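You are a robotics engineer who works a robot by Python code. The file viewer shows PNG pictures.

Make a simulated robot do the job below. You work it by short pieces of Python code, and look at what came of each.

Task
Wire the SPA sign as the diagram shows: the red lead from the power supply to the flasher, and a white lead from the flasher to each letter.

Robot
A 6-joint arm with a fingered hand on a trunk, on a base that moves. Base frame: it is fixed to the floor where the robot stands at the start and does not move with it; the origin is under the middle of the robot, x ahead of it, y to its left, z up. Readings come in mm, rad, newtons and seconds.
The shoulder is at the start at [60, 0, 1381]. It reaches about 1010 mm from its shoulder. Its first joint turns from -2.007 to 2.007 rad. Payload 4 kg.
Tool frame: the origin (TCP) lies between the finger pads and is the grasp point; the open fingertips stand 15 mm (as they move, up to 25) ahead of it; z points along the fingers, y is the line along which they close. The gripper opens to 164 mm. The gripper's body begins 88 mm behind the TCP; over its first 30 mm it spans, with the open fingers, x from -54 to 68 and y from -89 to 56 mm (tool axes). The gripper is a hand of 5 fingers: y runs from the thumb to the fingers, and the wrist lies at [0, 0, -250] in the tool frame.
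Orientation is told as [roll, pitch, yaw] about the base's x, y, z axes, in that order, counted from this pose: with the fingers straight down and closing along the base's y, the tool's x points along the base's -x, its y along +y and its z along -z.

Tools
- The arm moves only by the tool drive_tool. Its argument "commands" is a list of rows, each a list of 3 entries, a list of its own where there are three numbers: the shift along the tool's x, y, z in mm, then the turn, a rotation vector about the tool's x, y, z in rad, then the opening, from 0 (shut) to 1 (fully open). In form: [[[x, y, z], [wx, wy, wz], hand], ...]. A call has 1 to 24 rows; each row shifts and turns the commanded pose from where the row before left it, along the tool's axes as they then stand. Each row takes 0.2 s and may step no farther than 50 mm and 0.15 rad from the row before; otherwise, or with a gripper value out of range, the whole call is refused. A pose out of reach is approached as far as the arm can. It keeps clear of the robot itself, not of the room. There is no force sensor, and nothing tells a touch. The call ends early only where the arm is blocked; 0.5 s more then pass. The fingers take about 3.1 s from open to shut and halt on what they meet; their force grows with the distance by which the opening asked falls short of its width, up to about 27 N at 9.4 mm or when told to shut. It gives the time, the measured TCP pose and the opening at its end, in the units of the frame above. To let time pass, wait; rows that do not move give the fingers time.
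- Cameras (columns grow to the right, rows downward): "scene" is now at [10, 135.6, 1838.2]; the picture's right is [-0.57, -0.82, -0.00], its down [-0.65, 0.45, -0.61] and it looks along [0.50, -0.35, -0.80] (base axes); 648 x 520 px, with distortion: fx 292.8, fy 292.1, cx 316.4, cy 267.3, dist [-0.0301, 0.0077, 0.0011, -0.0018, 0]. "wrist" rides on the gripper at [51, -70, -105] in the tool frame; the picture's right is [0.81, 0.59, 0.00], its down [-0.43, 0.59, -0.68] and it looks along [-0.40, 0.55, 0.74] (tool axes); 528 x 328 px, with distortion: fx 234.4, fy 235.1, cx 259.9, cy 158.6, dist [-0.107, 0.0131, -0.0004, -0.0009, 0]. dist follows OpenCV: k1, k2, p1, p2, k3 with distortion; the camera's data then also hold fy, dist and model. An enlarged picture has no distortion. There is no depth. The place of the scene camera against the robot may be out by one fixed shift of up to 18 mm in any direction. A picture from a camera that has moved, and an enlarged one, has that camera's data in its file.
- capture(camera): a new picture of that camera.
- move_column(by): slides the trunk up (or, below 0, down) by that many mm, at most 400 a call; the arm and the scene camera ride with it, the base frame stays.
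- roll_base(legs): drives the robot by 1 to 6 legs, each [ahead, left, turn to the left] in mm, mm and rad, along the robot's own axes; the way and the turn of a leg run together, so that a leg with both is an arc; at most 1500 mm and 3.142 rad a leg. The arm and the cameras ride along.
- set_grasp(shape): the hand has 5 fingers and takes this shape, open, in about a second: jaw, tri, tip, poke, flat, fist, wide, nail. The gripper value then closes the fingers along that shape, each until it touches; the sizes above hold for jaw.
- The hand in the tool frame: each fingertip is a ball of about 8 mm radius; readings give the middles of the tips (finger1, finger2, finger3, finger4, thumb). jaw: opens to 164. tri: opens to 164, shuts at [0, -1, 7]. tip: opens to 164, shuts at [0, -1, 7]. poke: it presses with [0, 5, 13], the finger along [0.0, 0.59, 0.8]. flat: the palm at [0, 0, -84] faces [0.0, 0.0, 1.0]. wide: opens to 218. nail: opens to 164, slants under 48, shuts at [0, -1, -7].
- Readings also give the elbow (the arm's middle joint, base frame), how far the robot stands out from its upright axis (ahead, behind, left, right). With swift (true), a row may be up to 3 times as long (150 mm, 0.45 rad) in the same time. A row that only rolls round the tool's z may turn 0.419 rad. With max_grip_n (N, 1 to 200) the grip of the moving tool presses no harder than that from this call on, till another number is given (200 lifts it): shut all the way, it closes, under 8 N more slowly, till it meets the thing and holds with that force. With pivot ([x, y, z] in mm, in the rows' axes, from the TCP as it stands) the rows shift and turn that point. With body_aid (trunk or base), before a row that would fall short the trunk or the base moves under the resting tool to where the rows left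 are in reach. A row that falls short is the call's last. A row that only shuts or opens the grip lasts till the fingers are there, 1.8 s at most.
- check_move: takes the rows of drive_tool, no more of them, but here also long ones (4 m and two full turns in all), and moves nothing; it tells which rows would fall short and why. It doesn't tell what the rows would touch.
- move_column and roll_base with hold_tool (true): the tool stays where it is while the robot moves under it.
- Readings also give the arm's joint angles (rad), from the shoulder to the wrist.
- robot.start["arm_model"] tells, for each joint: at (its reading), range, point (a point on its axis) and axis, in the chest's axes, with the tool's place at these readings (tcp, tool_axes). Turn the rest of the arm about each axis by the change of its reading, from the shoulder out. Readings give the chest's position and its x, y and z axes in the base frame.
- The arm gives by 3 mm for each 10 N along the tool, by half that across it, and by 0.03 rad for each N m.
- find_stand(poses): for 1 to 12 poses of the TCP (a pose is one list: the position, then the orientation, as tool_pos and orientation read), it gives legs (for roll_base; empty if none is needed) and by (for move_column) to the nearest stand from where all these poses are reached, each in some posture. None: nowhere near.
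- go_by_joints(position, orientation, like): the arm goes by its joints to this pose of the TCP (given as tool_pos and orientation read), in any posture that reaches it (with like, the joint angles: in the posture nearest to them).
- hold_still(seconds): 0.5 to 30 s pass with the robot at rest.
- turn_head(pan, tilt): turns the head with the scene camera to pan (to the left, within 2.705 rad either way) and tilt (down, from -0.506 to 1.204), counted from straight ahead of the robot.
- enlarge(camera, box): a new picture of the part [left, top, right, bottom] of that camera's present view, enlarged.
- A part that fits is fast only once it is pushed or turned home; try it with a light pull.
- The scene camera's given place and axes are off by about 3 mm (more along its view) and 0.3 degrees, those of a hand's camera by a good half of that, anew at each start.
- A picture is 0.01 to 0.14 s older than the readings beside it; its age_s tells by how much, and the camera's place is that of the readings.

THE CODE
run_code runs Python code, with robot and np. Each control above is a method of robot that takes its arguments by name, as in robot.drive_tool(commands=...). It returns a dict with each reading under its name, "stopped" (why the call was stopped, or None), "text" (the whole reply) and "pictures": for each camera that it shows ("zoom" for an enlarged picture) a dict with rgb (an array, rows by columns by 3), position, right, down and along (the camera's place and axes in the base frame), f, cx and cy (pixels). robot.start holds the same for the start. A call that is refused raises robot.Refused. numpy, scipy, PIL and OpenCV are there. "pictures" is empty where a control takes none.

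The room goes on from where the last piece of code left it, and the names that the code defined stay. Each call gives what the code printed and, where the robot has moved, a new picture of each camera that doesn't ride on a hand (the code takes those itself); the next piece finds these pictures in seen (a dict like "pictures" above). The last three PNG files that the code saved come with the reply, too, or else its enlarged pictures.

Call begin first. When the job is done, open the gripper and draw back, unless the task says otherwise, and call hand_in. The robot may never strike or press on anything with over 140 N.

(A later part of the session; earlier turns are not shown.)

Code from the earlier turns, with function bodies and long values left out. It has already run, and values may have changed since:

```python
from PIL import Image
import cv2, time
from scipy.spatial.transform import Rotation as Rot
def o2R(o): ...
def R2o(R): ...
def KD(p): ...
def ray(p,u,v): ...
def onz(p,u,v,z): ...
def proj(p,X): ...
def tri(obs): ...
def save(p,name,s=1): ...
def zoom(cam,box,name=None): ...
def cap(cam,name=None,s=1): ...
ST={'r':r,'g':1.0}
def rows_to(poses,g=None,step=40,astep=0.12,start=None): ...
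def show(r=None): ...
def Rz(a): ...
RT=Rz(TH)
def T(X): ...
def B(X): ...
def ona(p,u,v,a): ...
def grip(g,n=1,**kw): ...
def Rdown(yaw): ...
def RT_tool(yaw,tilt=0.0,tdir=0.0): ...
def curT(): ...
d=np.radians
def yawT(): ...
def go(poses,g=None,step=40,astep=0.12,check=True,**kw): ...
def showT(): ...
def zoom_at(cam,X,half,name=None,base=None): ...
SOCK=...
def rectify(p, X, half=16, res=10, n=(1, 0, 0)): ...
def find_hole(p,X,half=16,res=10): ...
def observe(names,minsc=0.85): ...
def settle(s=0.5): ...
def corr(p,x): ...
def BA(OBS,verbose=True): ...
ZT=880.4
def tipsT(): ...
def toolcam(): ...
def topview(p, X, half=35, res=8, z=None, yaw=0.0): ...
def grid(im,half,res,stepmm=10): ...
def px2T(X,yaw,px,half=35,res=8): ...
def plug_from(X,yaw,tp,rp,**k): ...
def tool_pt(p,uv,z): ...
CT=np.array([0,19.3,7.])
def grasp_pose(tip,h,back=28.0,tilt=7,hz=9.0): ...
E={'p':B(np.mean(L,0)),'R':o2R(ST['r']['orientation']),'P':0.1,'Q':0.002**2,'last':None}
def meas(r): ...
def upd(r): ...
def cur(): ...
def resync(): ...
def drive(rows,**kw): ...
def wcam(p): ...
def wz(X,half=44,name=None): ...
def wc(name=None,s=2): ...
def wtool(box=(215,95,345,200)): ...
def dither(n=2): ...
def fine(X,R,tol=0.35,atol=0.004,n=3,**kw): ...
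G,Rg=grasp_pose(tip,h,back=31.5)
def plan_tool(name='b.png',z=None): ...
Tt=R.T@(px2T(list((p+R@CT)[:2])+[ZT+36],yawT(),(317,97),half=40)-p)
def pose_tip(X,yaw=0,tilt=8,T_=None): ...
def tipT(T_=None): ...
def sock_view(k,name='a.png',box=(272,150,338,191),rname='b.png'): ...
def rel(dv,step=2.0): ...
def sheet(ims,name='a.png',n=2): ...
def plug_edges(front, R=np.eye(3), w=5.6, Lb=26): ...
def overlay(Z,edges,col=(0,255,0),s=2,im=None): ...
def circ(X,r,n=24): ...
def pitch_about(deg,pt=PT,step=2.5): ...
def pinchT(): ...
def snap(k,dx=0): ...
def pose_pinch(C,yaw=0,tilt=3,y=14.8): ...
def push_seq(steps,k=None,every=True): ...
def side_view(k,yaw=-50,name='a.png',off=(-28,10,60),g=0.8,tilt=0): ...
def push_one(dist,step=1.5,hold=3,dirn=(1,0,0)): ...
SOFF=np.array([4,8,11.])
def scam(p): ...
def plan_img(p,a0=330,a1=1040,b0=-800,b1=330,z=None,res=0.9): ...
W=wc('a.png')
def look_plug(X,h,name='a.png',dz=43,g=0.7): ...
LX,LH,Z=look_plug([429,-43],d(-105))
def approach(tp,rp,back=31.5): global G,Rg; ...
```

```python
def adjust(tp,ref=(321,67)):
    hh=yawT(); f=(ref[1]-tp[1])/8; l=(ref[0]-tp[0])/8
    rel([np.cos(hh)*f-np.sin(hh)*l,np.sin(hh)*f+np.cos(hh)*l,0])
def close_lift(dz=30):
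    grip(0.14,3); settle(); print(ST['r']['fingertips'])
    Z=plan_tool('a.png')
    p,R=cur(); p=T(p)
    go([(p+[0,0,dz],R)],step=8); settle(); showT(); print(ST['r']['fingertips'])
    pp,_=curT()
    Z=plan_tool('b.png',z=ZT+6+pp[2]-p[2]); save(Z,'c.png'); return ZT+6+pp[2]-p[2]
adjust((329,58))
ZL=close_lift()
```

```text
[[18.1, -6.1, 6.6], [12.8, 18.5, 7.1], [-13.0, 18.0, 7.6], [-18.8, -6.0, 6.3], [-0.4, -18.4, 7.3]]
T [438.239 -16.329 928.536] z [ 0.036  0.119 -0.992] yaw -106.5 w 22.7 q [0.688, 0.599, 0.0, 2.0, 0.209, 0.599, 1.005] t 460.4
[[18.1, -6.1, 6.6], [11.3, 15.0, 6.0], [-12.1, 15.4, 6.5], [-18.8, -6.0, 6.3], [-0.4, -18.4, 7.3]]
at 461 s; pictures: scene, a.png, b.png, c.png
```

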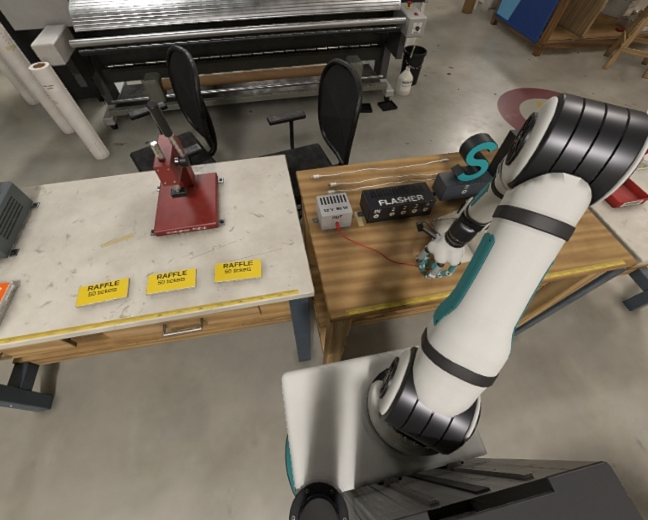

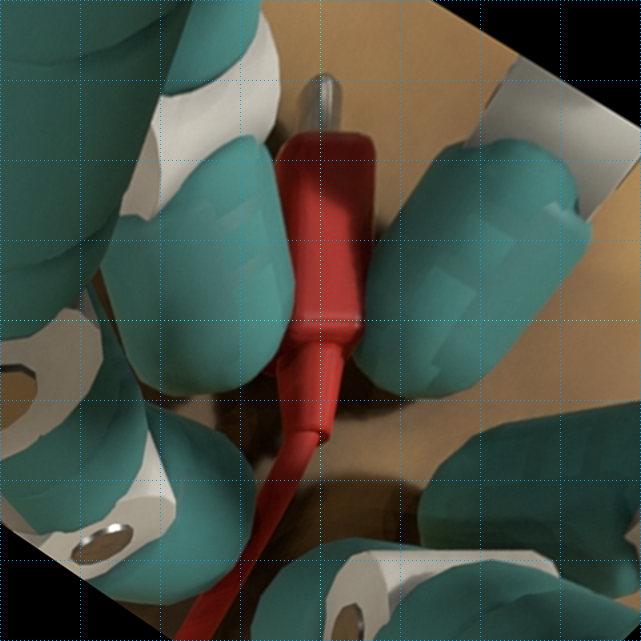

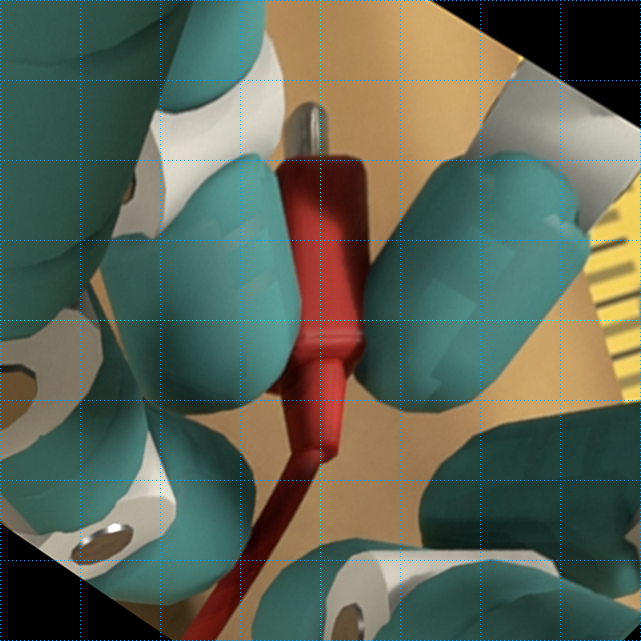

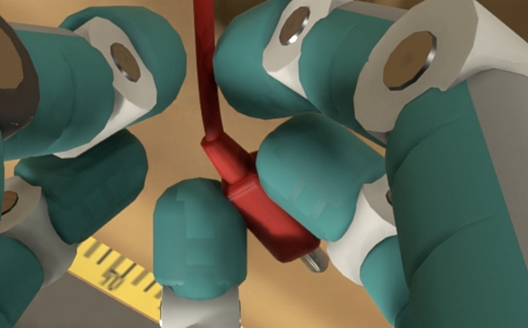

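```python
def set_tip(px,z):
    global Tt
    p,R=curT()
    Tt=R.T@(px2T(list((p+R@CT)[:2])+[z],yawT(),px,half=40)-p); print('Tt',Tt)
set_tip((310,106),ZL-0.5)
S=SOCK['IN']
go([pose_tip([470,-30,935],-75,-3),pose_tip([540,20,935],-40,2),pose_tip([610,65,930],-10,7),pose_tip([655,82,920],0,8)],step=15,astep=0.06); settle(); showT(); print(ST['r']['fingertips'])
X,R=pose_tip(S+[-9,0,0]); go([(X,R)],step=10); settle(); dither(1); fine(X,R); showT()
Z,Y=sock_view('IN',box=(268,152,348,202))
save(wtool(),'c.png')
```

```text
Tt [ 1.25  46.26   7.001]
T [606.32   80.559 920.186] z [ 0.137 -0.009 -0.991] yaw 0.2 w 22.4 q [0.328, 0.733, 0.0, 1.766, 0.075, 0.508, -0.382] t 468.9
[[18.1, -6.1, 6.6], [12.0, 15.5, 6.7], [-11.7, 16.2, 6.8], [-18.8, -6.0, 6.3], [-0.4, -18.4, 7.3]]
T [631.356  81.22  915.323] z [ 0.139  0.    -0.99 ] yaw 0.1 w 23.1 q [0.318, 0.791, 0.0, 1.67, 0.082, 0.55, -0.377] t 473.3
hole [687.108  81.338 915.346] 0.52 tip [678.138  82.518 914.818] inn [0.095 0.716 0.096]
at 473 s; pictures: scene, a.png, b.png, c.png
```

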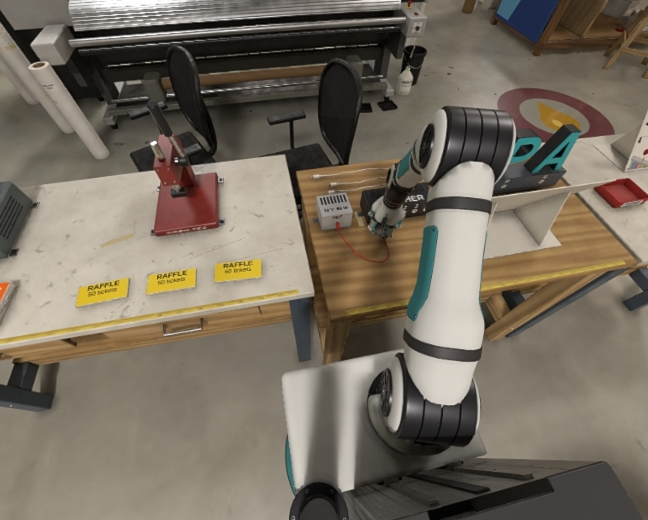

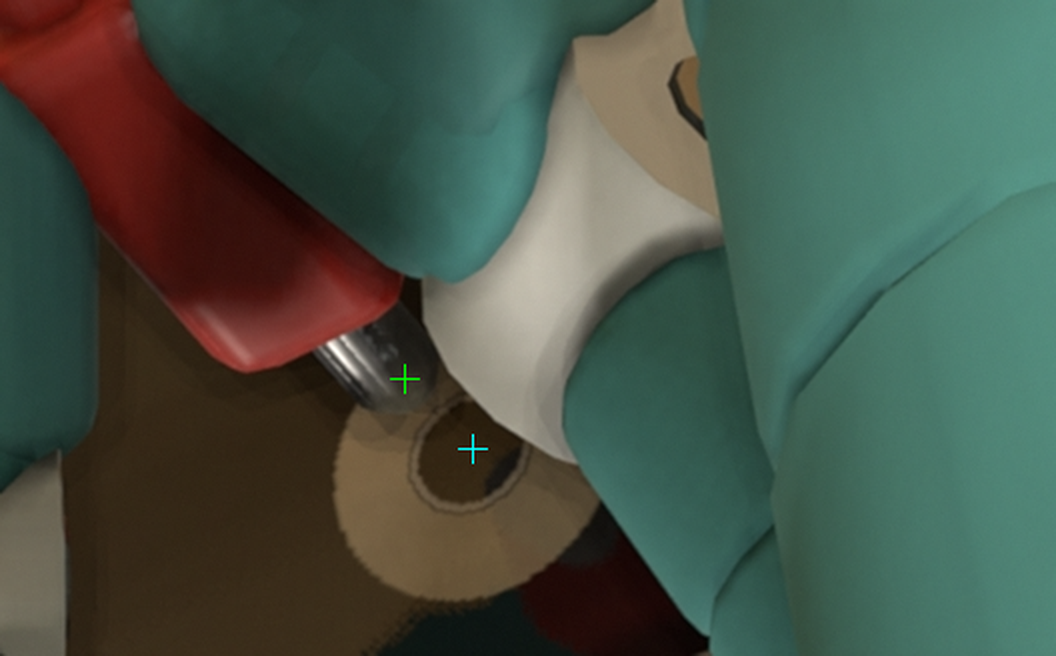

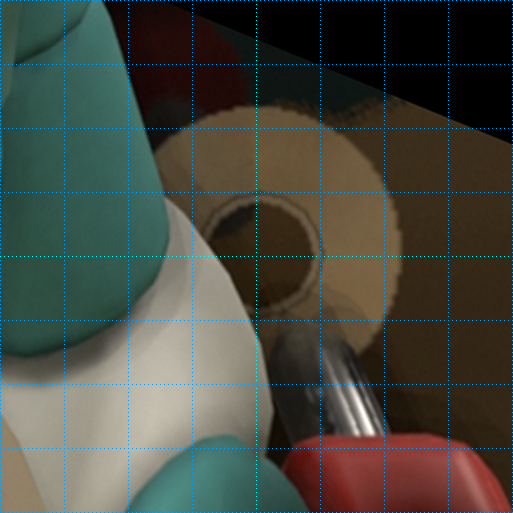

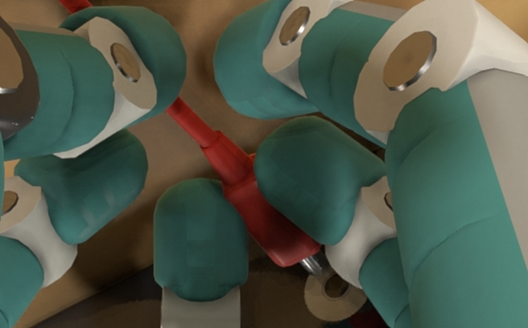

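```python
Tt=np.array([0.9,47.0,6.9]); PT=np.array([0,15.7,7.])
BOX=(256,134,344,189)
def feed(k,psi0=15,seq=((-1.5,15),(1.5,15),(2.3,12.5),(3.0,9),(3.8,5),(4.6,1.5)),dz=0.7,db=0.0,snaps=(0,1,3,5)):
    S=SOCK[k]+[0,db,dz]; p,R=curT()
    v=R@(Tt-PT); ims=[]
    for i,(dep,psi) in enumerate(seq):
        vv=Rot.from_rotvec([0,d(psi0-psi),0]).as_matrix()@v
        C=S+[dep,0,0]-vv
        rel(C-pinchT(),step=1.5)
        if i in snaps: ims.append(snap(k,-3.8))
    return ims
ims=feed('IN'); sheet(ims)
```

```text
pinch-sock [-32.73   -1.19   -3.246] inn [-0.488 -0.616  1.042] [[10.4, 16.0, 6.8], [-11.4, 15.8, 7.1]]
pinch-sock [-29.41   -0.617  -3.666] inn [0.402 0.783 0.176] [[12.4, 15.1, 6.2], [-11.4, 14.7, 5.9]]
pinch-sock [-28.629  -1.234  -0.505] inn [-0.811 -0.776  0.067] [[11.8, 15.2, 6.9], [-12.2, 15.2, 7.4]]
pinch-sock [-26.963  -1.043   3.372] inn [-0.912 -0.245 -0.54 ] [[12.4, 16.2, 7.2], [-11.2, 15.6, 7.2]]
at 483 s; pictures: scene, a.png
```

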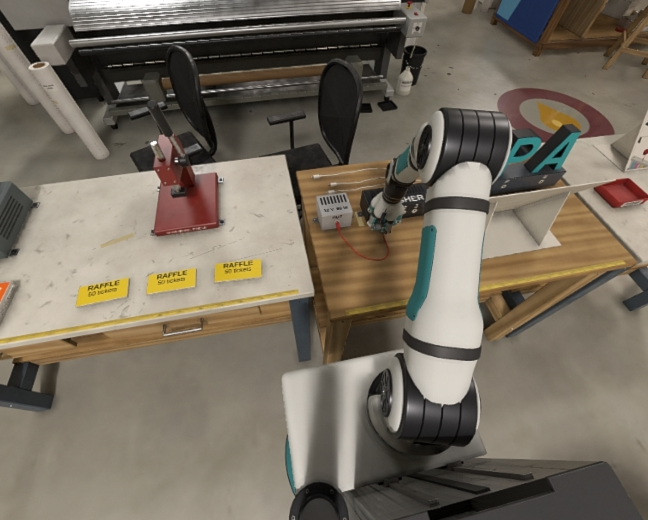

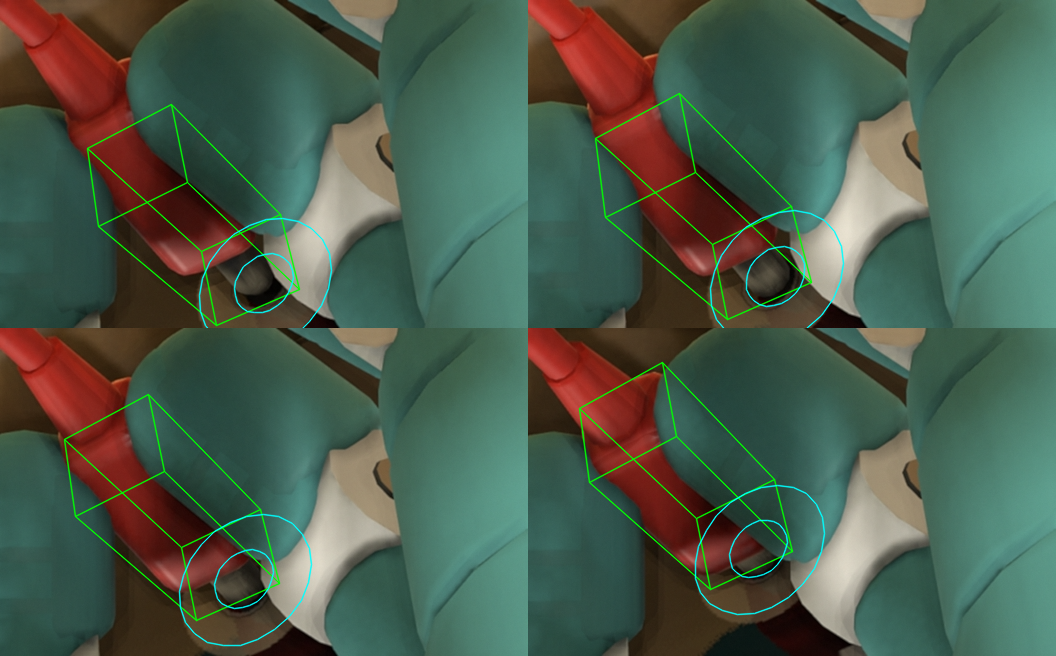

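```python
BOX=(240,122,338,183)
pitch_about(8); ims=[snap('IN',-3.8)]
for i in range(3):
    rel([2,0.3 if i==0 else 0,0]); ims.append(snap('IN',-3.8))
sheet(ims,'b.png')
grip(0.27,3); settle(); rel([-8,0,0],step=4); rel([-5,0,30],step=8)
Z=side_view('IN')
```

```text
pinch-sock [-27.174  -0.956   3.217] inn [-0.694  0.37  -0.409] [[10.3, 16.3, 5.5], [-11.9, 15.5, 6.6]]
pinch-sock [-25.458  -0.971   2.992] inn [-0.424 -0.499 -0.356] [[10.9, 15.1, 5.3], [-11.1, 15.5, 6.1]]
pinch-sock [-23.614  -0.844   2.703] inn [-0.163  0.349 -0.485] [[10.9, 15.1, 5.3], [-11.1, 15.5, 6.1]]
pinch-sock [-21.512  -0.624   3.161] inn [0.486 0.557 1.018] [[11.9, 16.2, 7.5], [-12.1, 16.6, 6.7]]
at 498 s; pictures: scene, b.png, a.png
```

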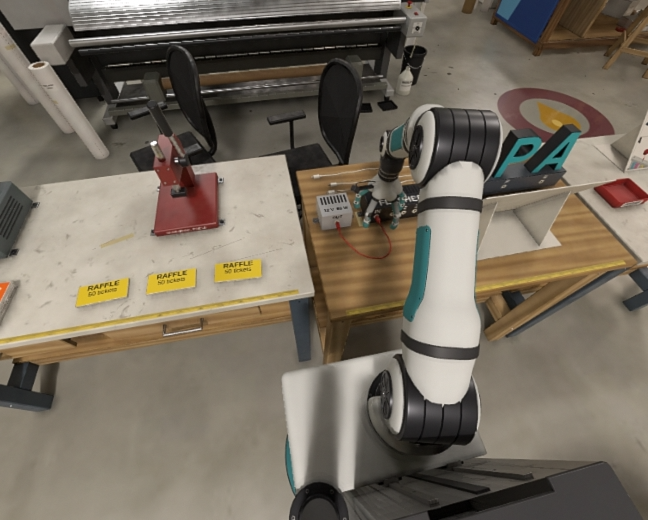

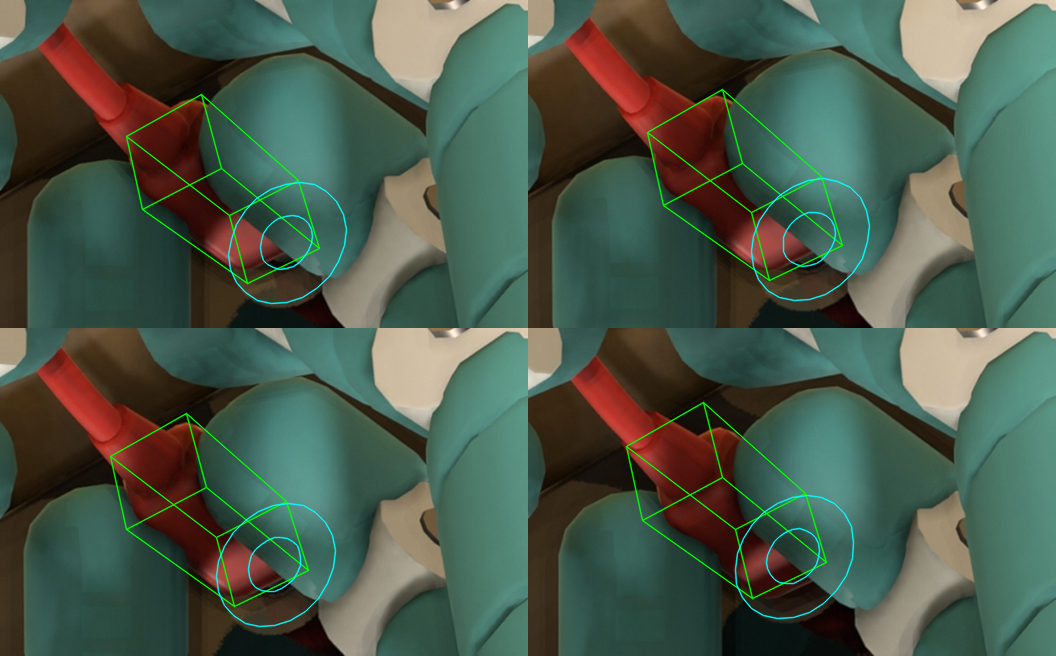

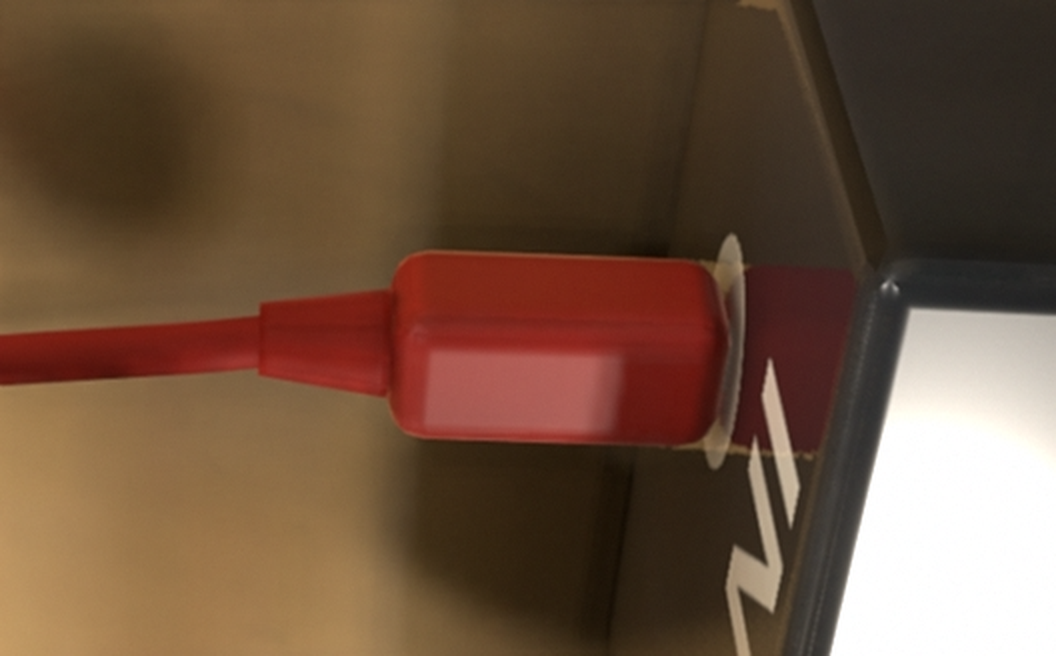

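```python
S=SOCK['OUT']
go([([650,150,990],RT_tool(d(-20))),pose_pinch(S+[-28,0,45],tilt=16,y=15.7)],g=0.27); grip(0.27,2); settle()
X,R=pose_pinch(S+[-25,0,1],tilt=16,y=15.7); go([(X+[0,0,14],R)],step=8); settle(); dither(1); fine(X+[0,0,14],R)
go([(X,R)],step=5); settle(); fine(X,R); ims=[snap('OUT',-3.8)]
grip(0.20,2); grip(0.14,3); settle(); ims.append(snap('OUT',-3.8))
def wiggle(adv,rad=1.2,n=8,turns=1):
    p,R=cur(); p=T(p); poses=[]
    for i in range(1,n*turns+1):
        t=2*np.pi*i/n
        poses.append((p+[adv*i/(n*turns),rad*np.sin(t),rad*np.cos(t)],R))
    poses.append((p+[adv,0,0],R))
    go(poses,check=False); settle()
wiggle(3); ims.append(snap('OUT',-3.8))
wiggle(3,1.8); ims.append(snap('OUT',-3.8))
sheet(ims)
```

```text
pinch-sock [-25.319  -0.302   1.261] inn [-0.824 -0.814  0.631] [[17.6, 23.8, 6.2], [-18.2, 23.7, 6.1]]
pinch-sock [-25.096  -0.31    0.864] inn [ 0.463 -0.022 -0.732] [[13.1, 16.3, 6.3], [-12.1, 16.8, 7.3]]
pinch-sock [-21.982  -0.32    0.706] inn [ 0.208  0.064 -0.489] [[11.4, 15.0, 6.1], [-12.3, 15.3, 7.1]]
pinch-sock [-19.519  -0.414   0.327] inn [-1.199 -0.236 -0.8  ] [[11.4, 14.8, 5.4], [-12.1, 16.0, 6.9]]
at 521 s; pictures: scene, a.png
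```

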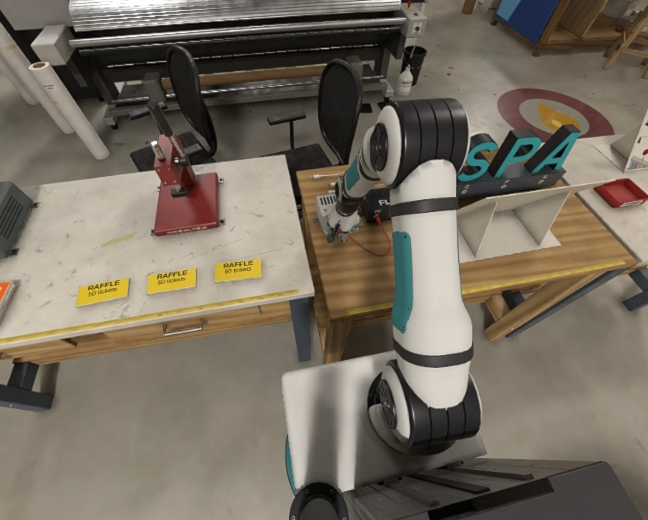

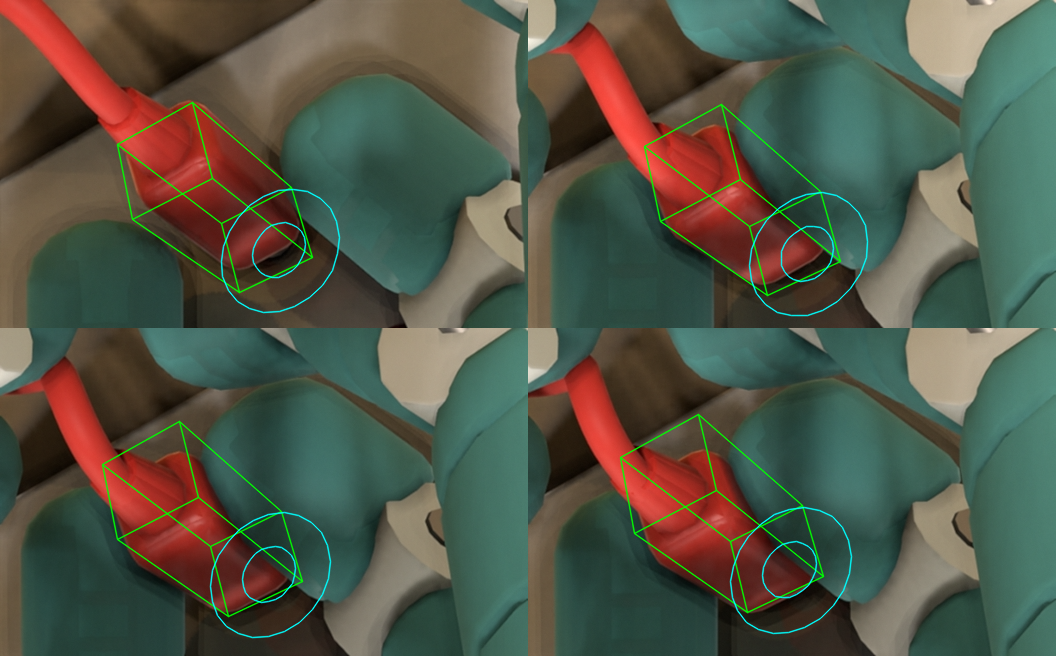

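```python
grip(0.27,3); settle(); rel([-6,0,3],step=4); rel([-5,0,30],step=8)
Z=side_view('OUT')
go([(S+np.array([-70,60,45]),RT_tool(d(-30),d(25),d(-70)))],g=0.8); settle(); showT()
Z=wz(S+[-15,0,0],50); 
v=overlay(Z,plug_edges(S+[0,0,0]),(0,255,0)); v=overlay(Z,circ(S,4)+circ(S,9),(0,255,255),im=v); Image.fromarray(v).save('b.png')
```

```text
T [616.28  287.869 960.602] z [ 0.147 -0.394 -0.907] yaw -27.0 w 131.5 q [-0.243, 0.688, 0.0, 1.784, -0.668, 0.738, 1.288] t 531.7
at 532 s; pictures: scene, a.png, b.png
```

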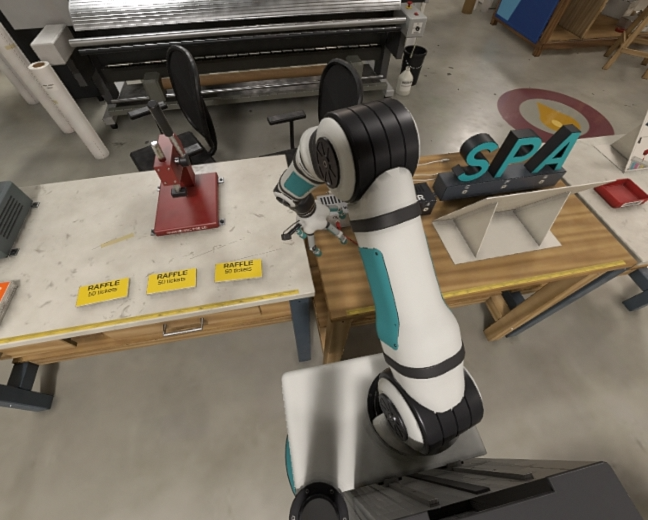

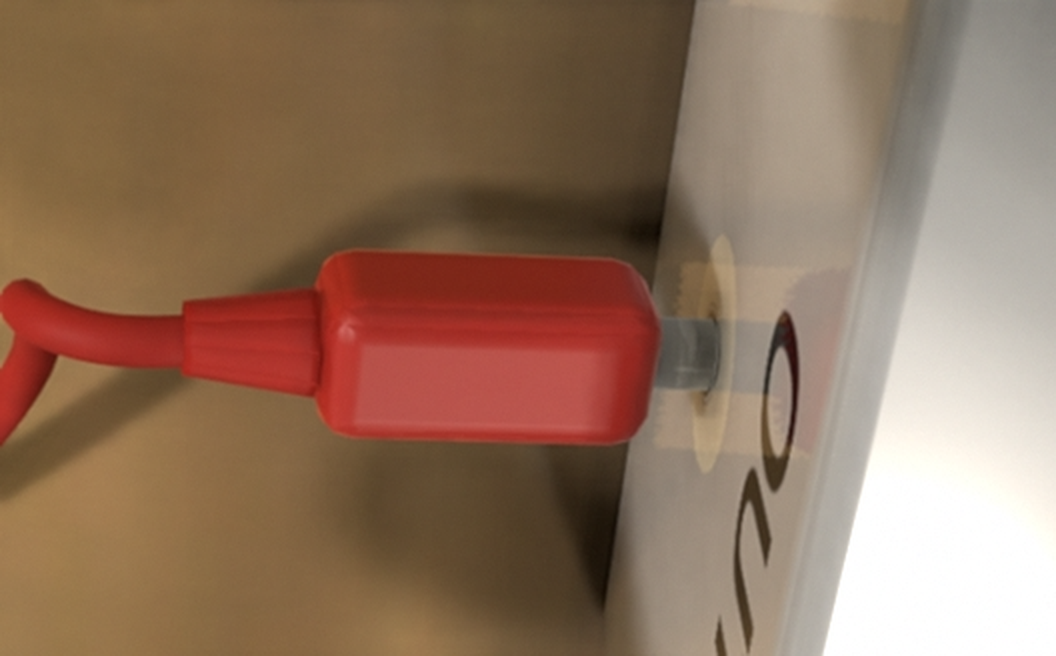

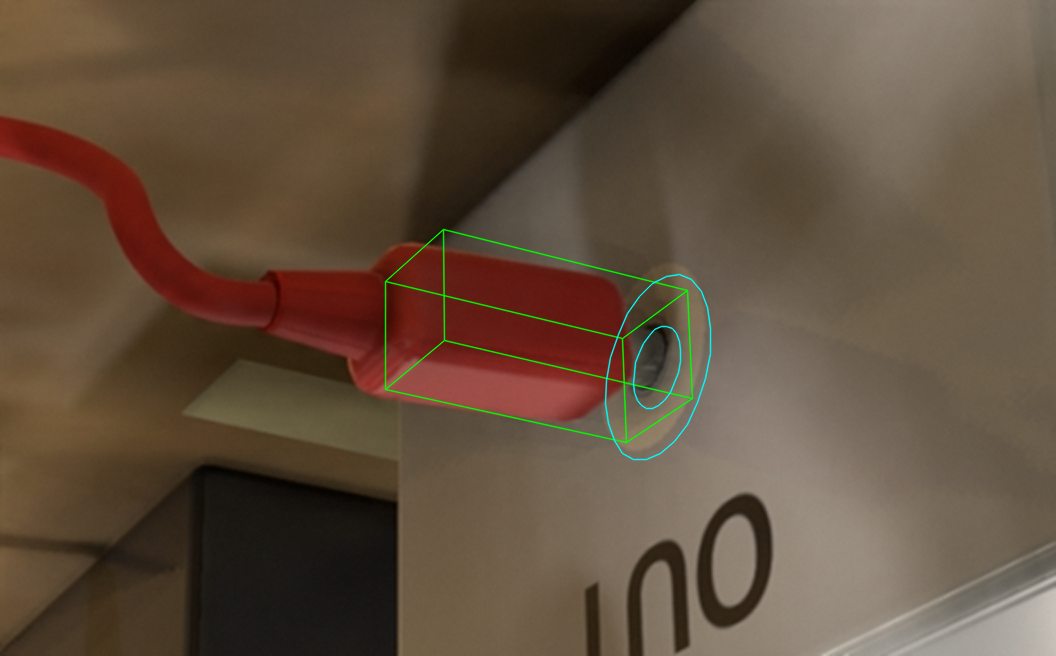

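```python
Zb_=Z
go([(S+np.array([-40,-25,62]),RT_tool(d(20)))],g=0.8); settle(); dither(1)
Za_=wz(S+[-20,0,0],56)
def axis_ov(Z,S,name):
    ed=[(B(S+[0,0,0]),B(S+[-50,0,0]))]+circ(S,9)+circ(S,4)+circ(S+[-41,0,0],3)
    Image.fromarray(overlay(Z,ed,(0,255,255))).save(name)
axis_ov(Za_,S,'a.png'); axis_ov(Zb_,S,'b.png')
```

```text
at 535 s; pictures: scene, a.png, b.png
```

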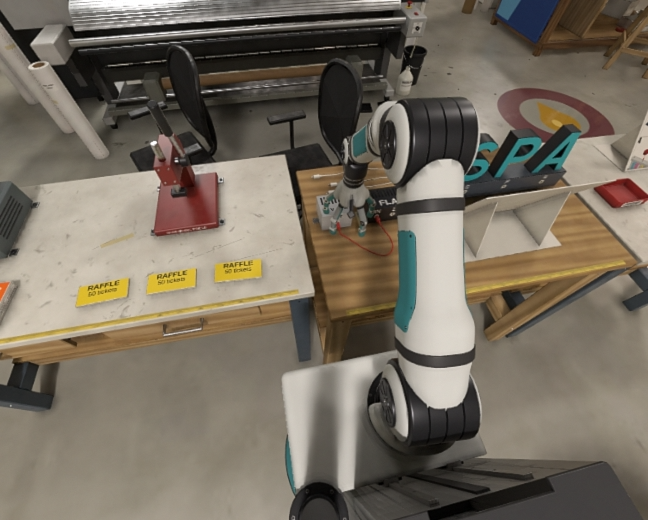

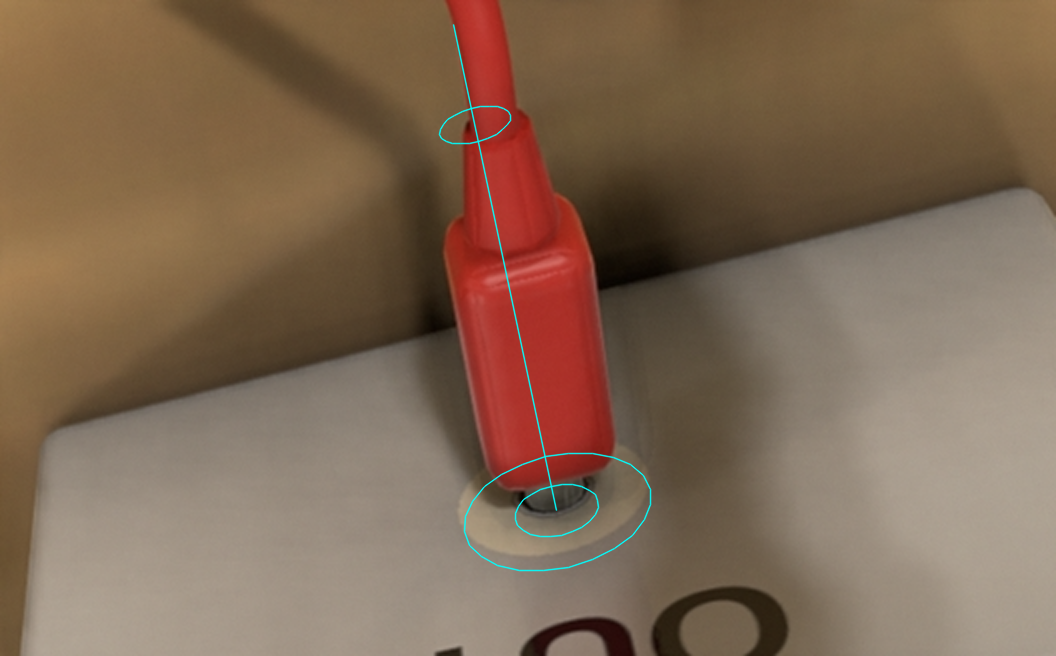

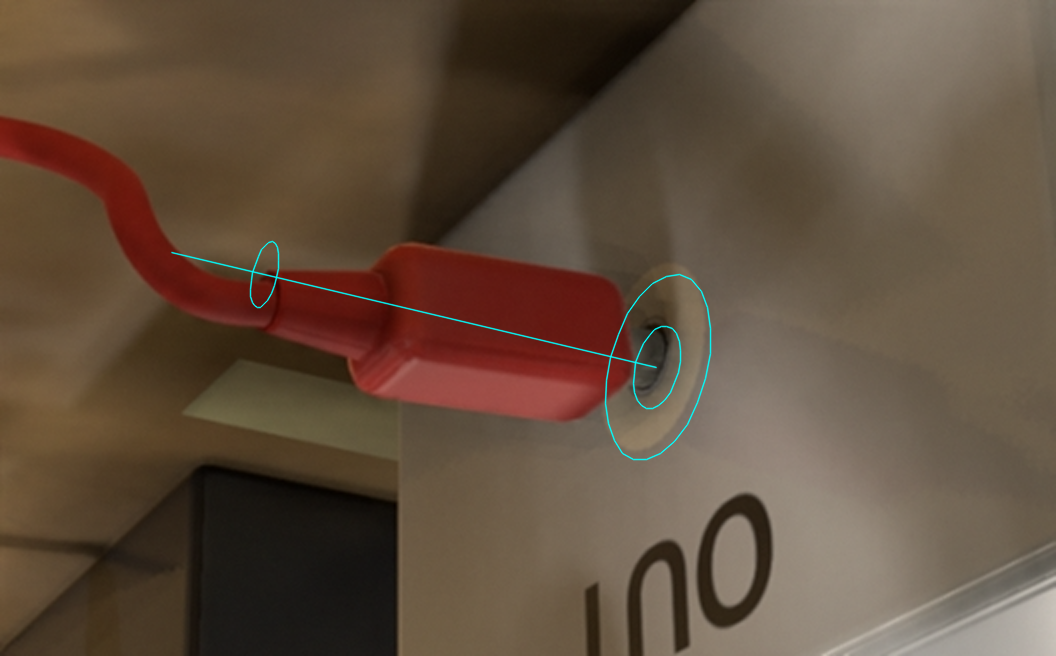

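```python
h2=lambda u,v:((u+0.5)/2-0.5,(v+0.5)/2-0.5)
Xr,e=tri([(Za_,*h2(553,495)),(Zb_,*h2(650,357))]);Xr=T(Xr);print('ring',Xr,e)
Xe,e=tri([(Za_,*h2(497,125)),(Zb_,*h2(268,300))]);Xe=T(Xe);print('relief',Xe,e,Xe-Xr)
A=T(onz(Za_,*h2(60,428),ZT)); C=T(onz(Za_,*h2(1015,187),ZT)); print(A,C,np.degrees(np.arctan2(C[0]-A[0],C[1]-A[1])))
```

```text
ring [685.447 227.351 915.029] [0.2, 0.2]
relief [644.57  229.104 919.364] [0.4, 0.4] [-40.877   1.753   4.335]
[686.31 175.43 880.4 ] [685.485 279.729 880.4  ] -0.4533732778313563
at 535 s; pictures: none, as the robot has not moved
```

```python
SOCK['OUT']=np.array([685.6,227.4,915.1]); S=SOCK['OUT']
BOX=(236,116,334,177)
def snap2(k,gap,name=None,s=2):
    Z=wcam(zoom('wrist',BOX)); S=SOCK[k]
    ed=[(B(S),B(S+[-50,0,0]))]+circ(S,9)+circ(S,4)+circ(S+[-36-gap,0,0],3)+circ(S+[-26-gap,0,0],4.3)
    v=overlay(Z,plug_edges(S+[-gap,0,0]),(0,255,0),s=s); v=overlay(Z,ed,(0,255,255),s=s,im=v)
    print('pinch-sock',pinchT()-S,'inn',E['inn'],ST['r']['fingertips'][1:3])
    if name: Image.fromarray(v).save(name)
    return v
go([pose_pinch(S+[-28,0,45],tilt=14,y=15.7)],g=0.27); grip(0.24,2); settle()
X,R=pose_pinch(S+[-27,1.1,3.2],tilt=14,y=15.7); go([(X+[0,0,14],R)],step=8); settle(); dither(1); fine(X+[0,0,14],R)
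go([(X,R)],step=5); settle(); fine(X,R); snap2('OUT',5,'a.png')
grip(0.18,2); grip(0.14,3); settle(); snap2('OUT',5,'b.png');
```

```text
pinch-sock [-27.091   1.141   3.05 ] inn [-0.218  0.29   0.134] [[16.1, 21.8, 5.3], [-15.9, 22.0, 7.4]]
pinch-sock [-27.519   1.08    2.972] inn [-1.376  0.16  -0.066] [[12.2, 12.0, 5.7], [-12.4, 12.2, 6.0]]
at 547 s; pictures: scene, a.png, b.png
```

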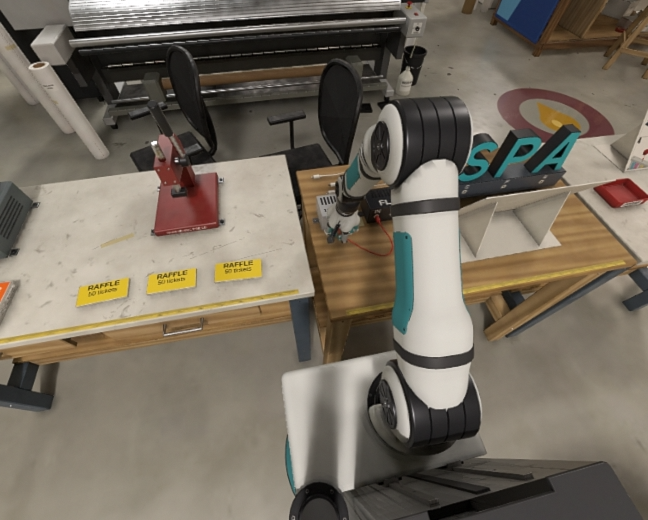

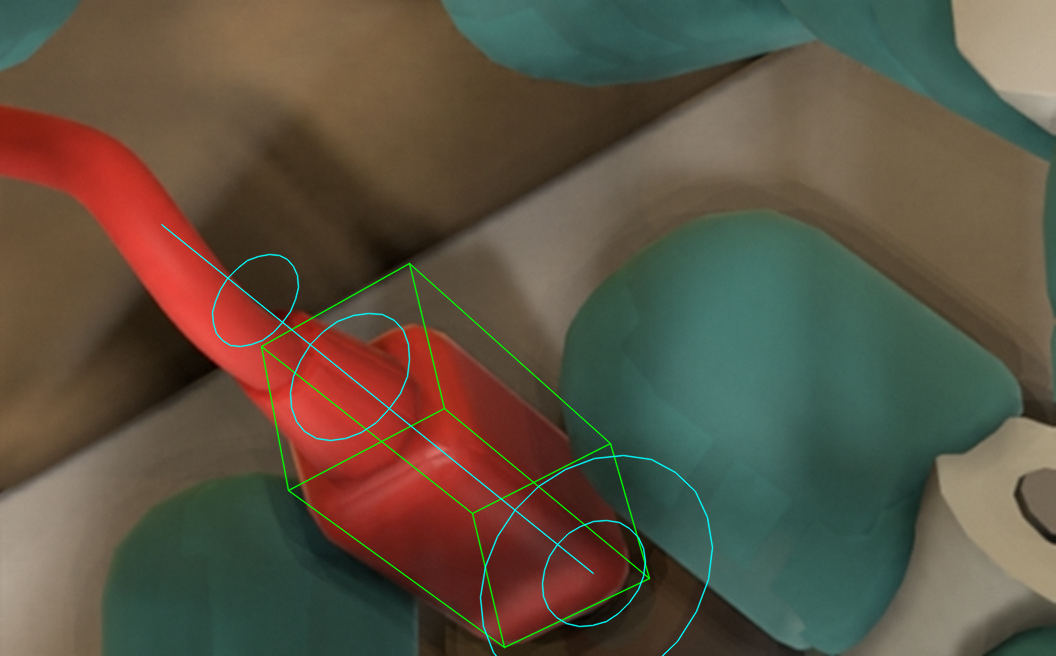

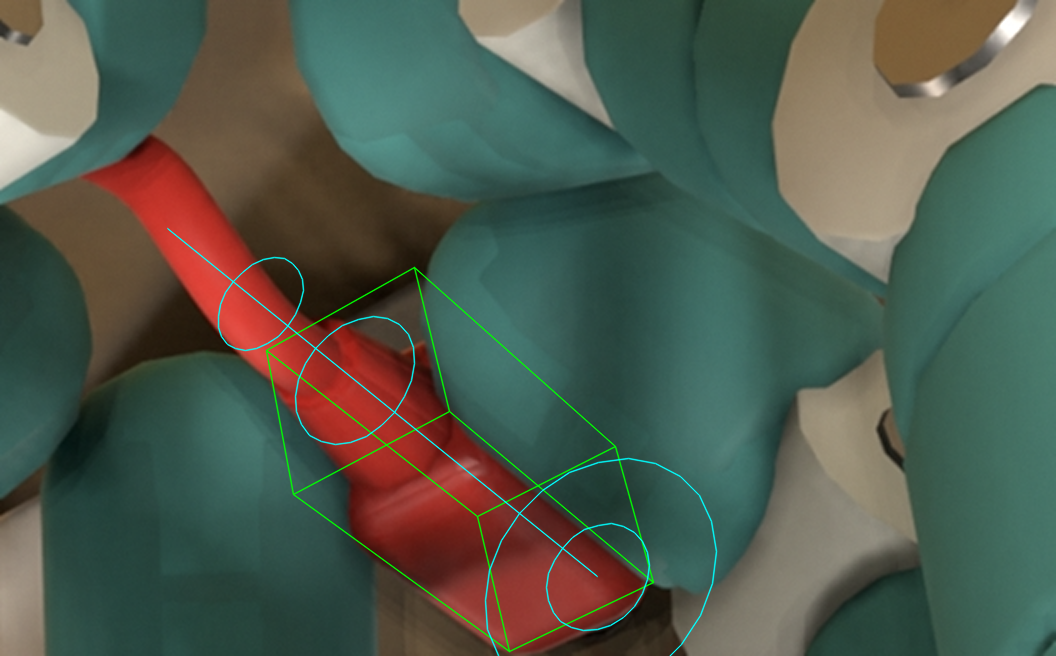

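```python
ims=[]
rel([0,-0.6,-1.5]); ims.append(snap2('OUT',0,s=1))
rel([0.5,-0.6,-1.5]); ims.append(snap2('OUT',0,s=1))
rel([2,0,-0.5]); ims.append(snap2('OUT',0,s=1))
rel([2,0,0]); ims.append(snap2('OUT',0,s=1))
sheet(ims)
```

```text
pinch-sock [-27.144   0.451   1.5  ] inn [ 1.424 -0.073  0.119] [[13.7, 16.0, 7.4], [-12.5, 18.1, 8.2]]
pinch-sock [-26.405  -0.335   0.16 ] inn [ 0.716 -0.485  0.396] [[12.4, 15.8, 7.2], [-12.5, 16.4, 5.9]]
pinch-sock [-24.652  -0.583  -0.379] inn [-0.653 -0.673 -0.033] [[12.0, 15.1, 6.8], [-11.7, 14.6, 5.3]]
pinch-sock [-22.83   -0.459  -0.478] inn [-0.59   0.321 -0.286] [[12.8, 15.3, 6.4], [-11.8, 14.8, 5.9]]
at 553 s; pictures: scene, a.png
```

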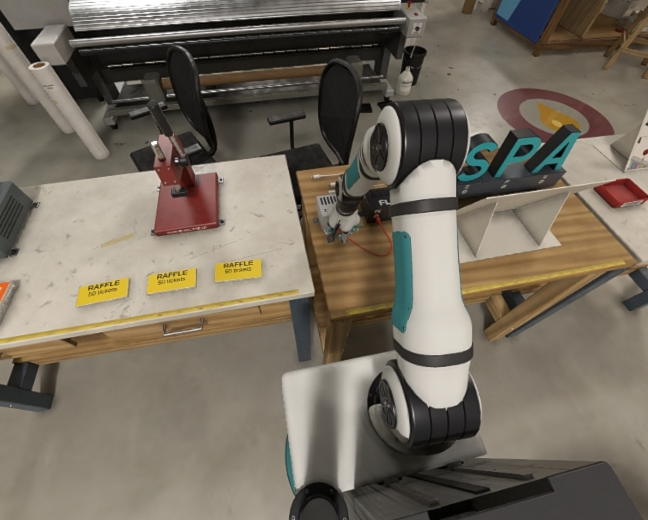

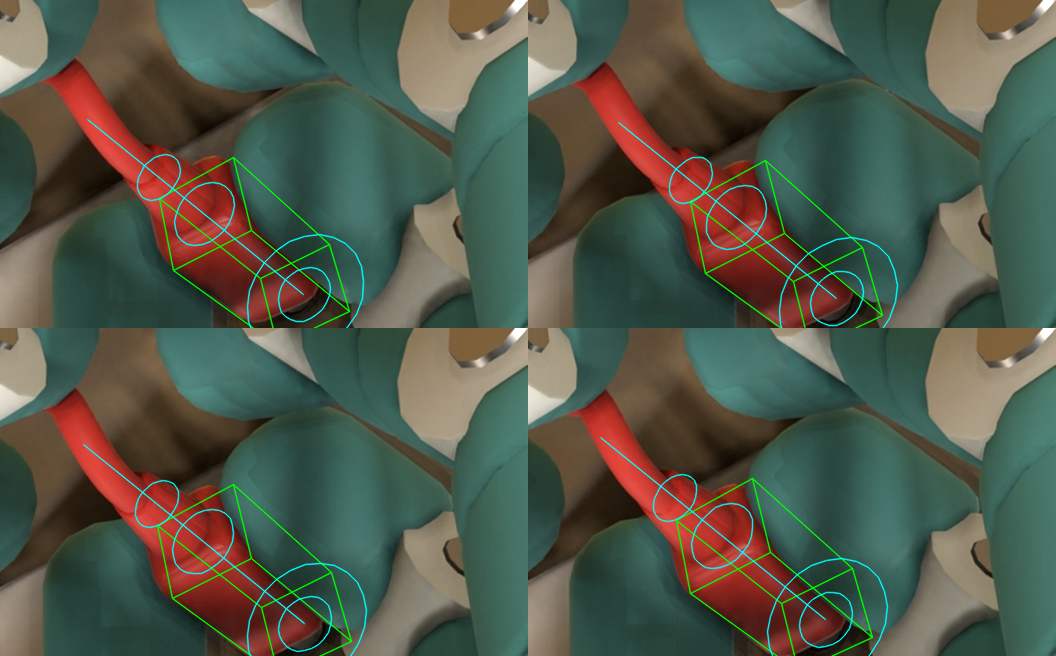

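```python
Zs=zoom_at('scene',S+[-40,-8,-11],40,'c.png')
grip(0.24,3); settle(); rel([-4,0,4],step=4); rel([-5,0,30],step=8)
def two_views(k,gap=4):
    global Za_,Zb_
    S=SOCK[k]
    go([(S+np.array([-40,-25,62]),RT_tool(d(20)))],g=0.8); grip(0.8,2); settle(); dither(1)
    Za_=wz(S+[-20,0,0],56); axis_ov(Za_,S,'a.png')
    go([(S+np.array([-70,60,45]),RT_tool(d(-30),d(25),d(-70)))],g=0.8); settle(); dither(1)
    Zb_=wz(S+[-20,0,0],56); axis_ov(Zb_,S,'b.png')
two_views('OUT')
```

```text
at 565 s; pictures: scene, c.png, a.png, b.png
```

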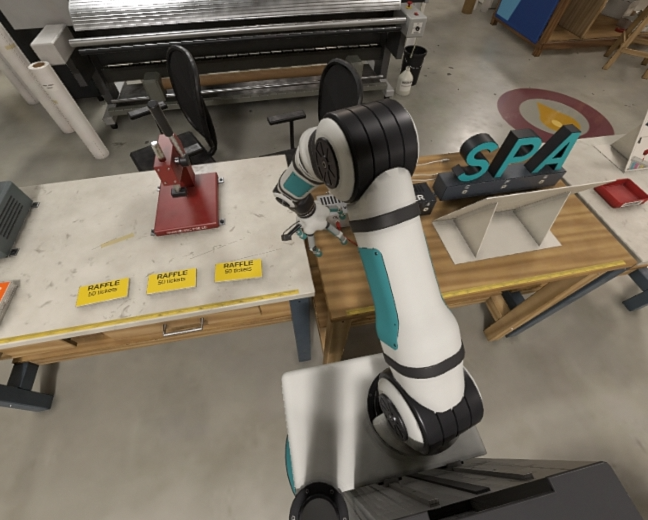

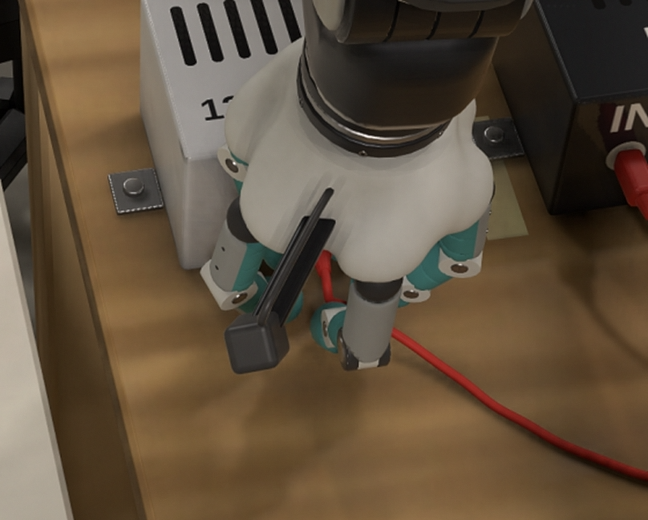

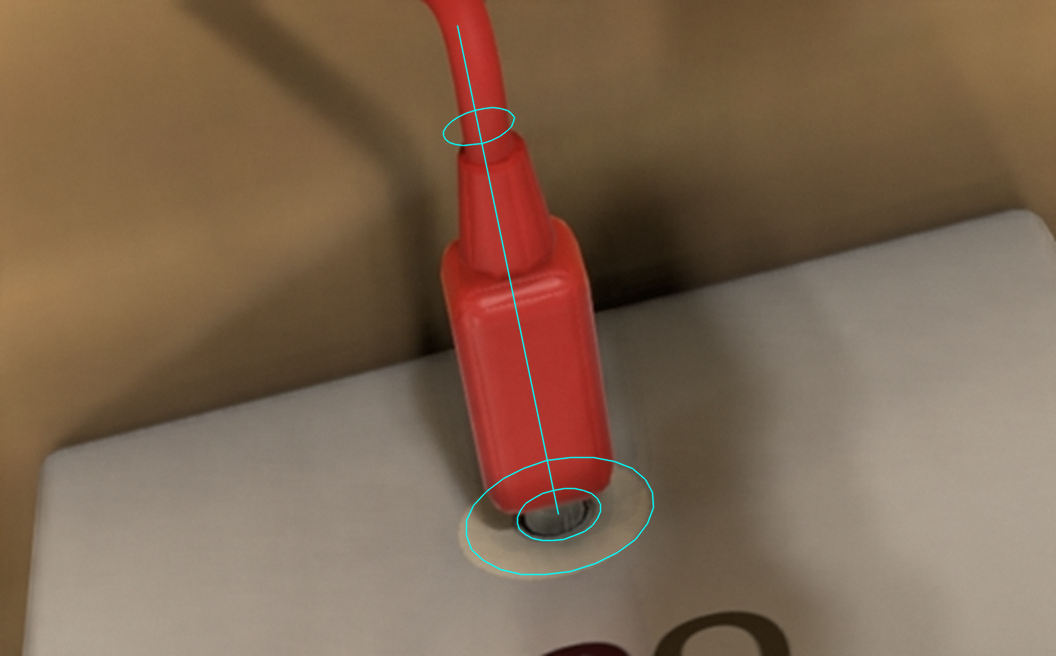

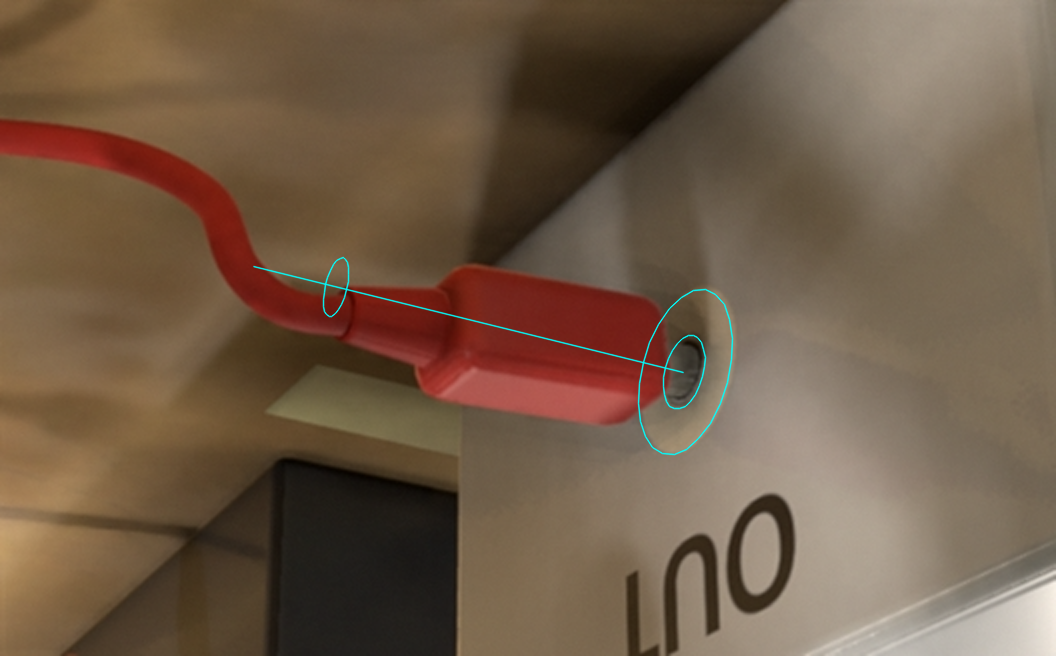

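```python
def yp(g): return (8+82*g)*np.cos(d(36))
go([(S+np.array([-50,10,70]),RT_tool(0,d(5),0))],g=0.5)
grip(0.07,3); settle()
PT=np.array([0,yp(0.07),7.])
X,R=pose_pinch(S+[-28,0,22],tilt=3,y=PT[1]); go([(X,R)],step=8); settle(); dither(1); fine(X,R)
ims=[zoom('wrist',(200,110,376,219))['rgb']]
for dz in [-5,-2.5,-2,-1.5]:
    rel([0,0,dz]); print(pinchT()-S,E['inn'],ST['r']['fingertips'][1:3]); ims.append(zoom('wrist',(200,110,376,219))['rgb'])
sheet(ims[1:],'c.png')
rel([0,0,25],step=6)
two_views('OUT')
```

```text
[-28.486   0.229  17.128] [-0.952  0.063  0.198] [[8.0, 10.8, 6.0], [-8.7, 10.4, 6.0]]
[-28.651  -0.008  14.513] [-0.499 -0.595 -0.269] [[8.0, 10.8, 6.0], [-8.7, 10.4, 6.0]]
[-28.929  -0.297  12.602] [-0.741 -0.733  0.103] [[8.1, 11.3, 7.4], [-8.7, 10.4, 6.0]]
[-29.223  -0.023  11.282] [-0.707  0.73   0.375] [[8.1, 11.3, 7.4], [-8.7, 10.4, 6.0]]
at 590 s; pictures: scene, c.png, a.png, b.png
```

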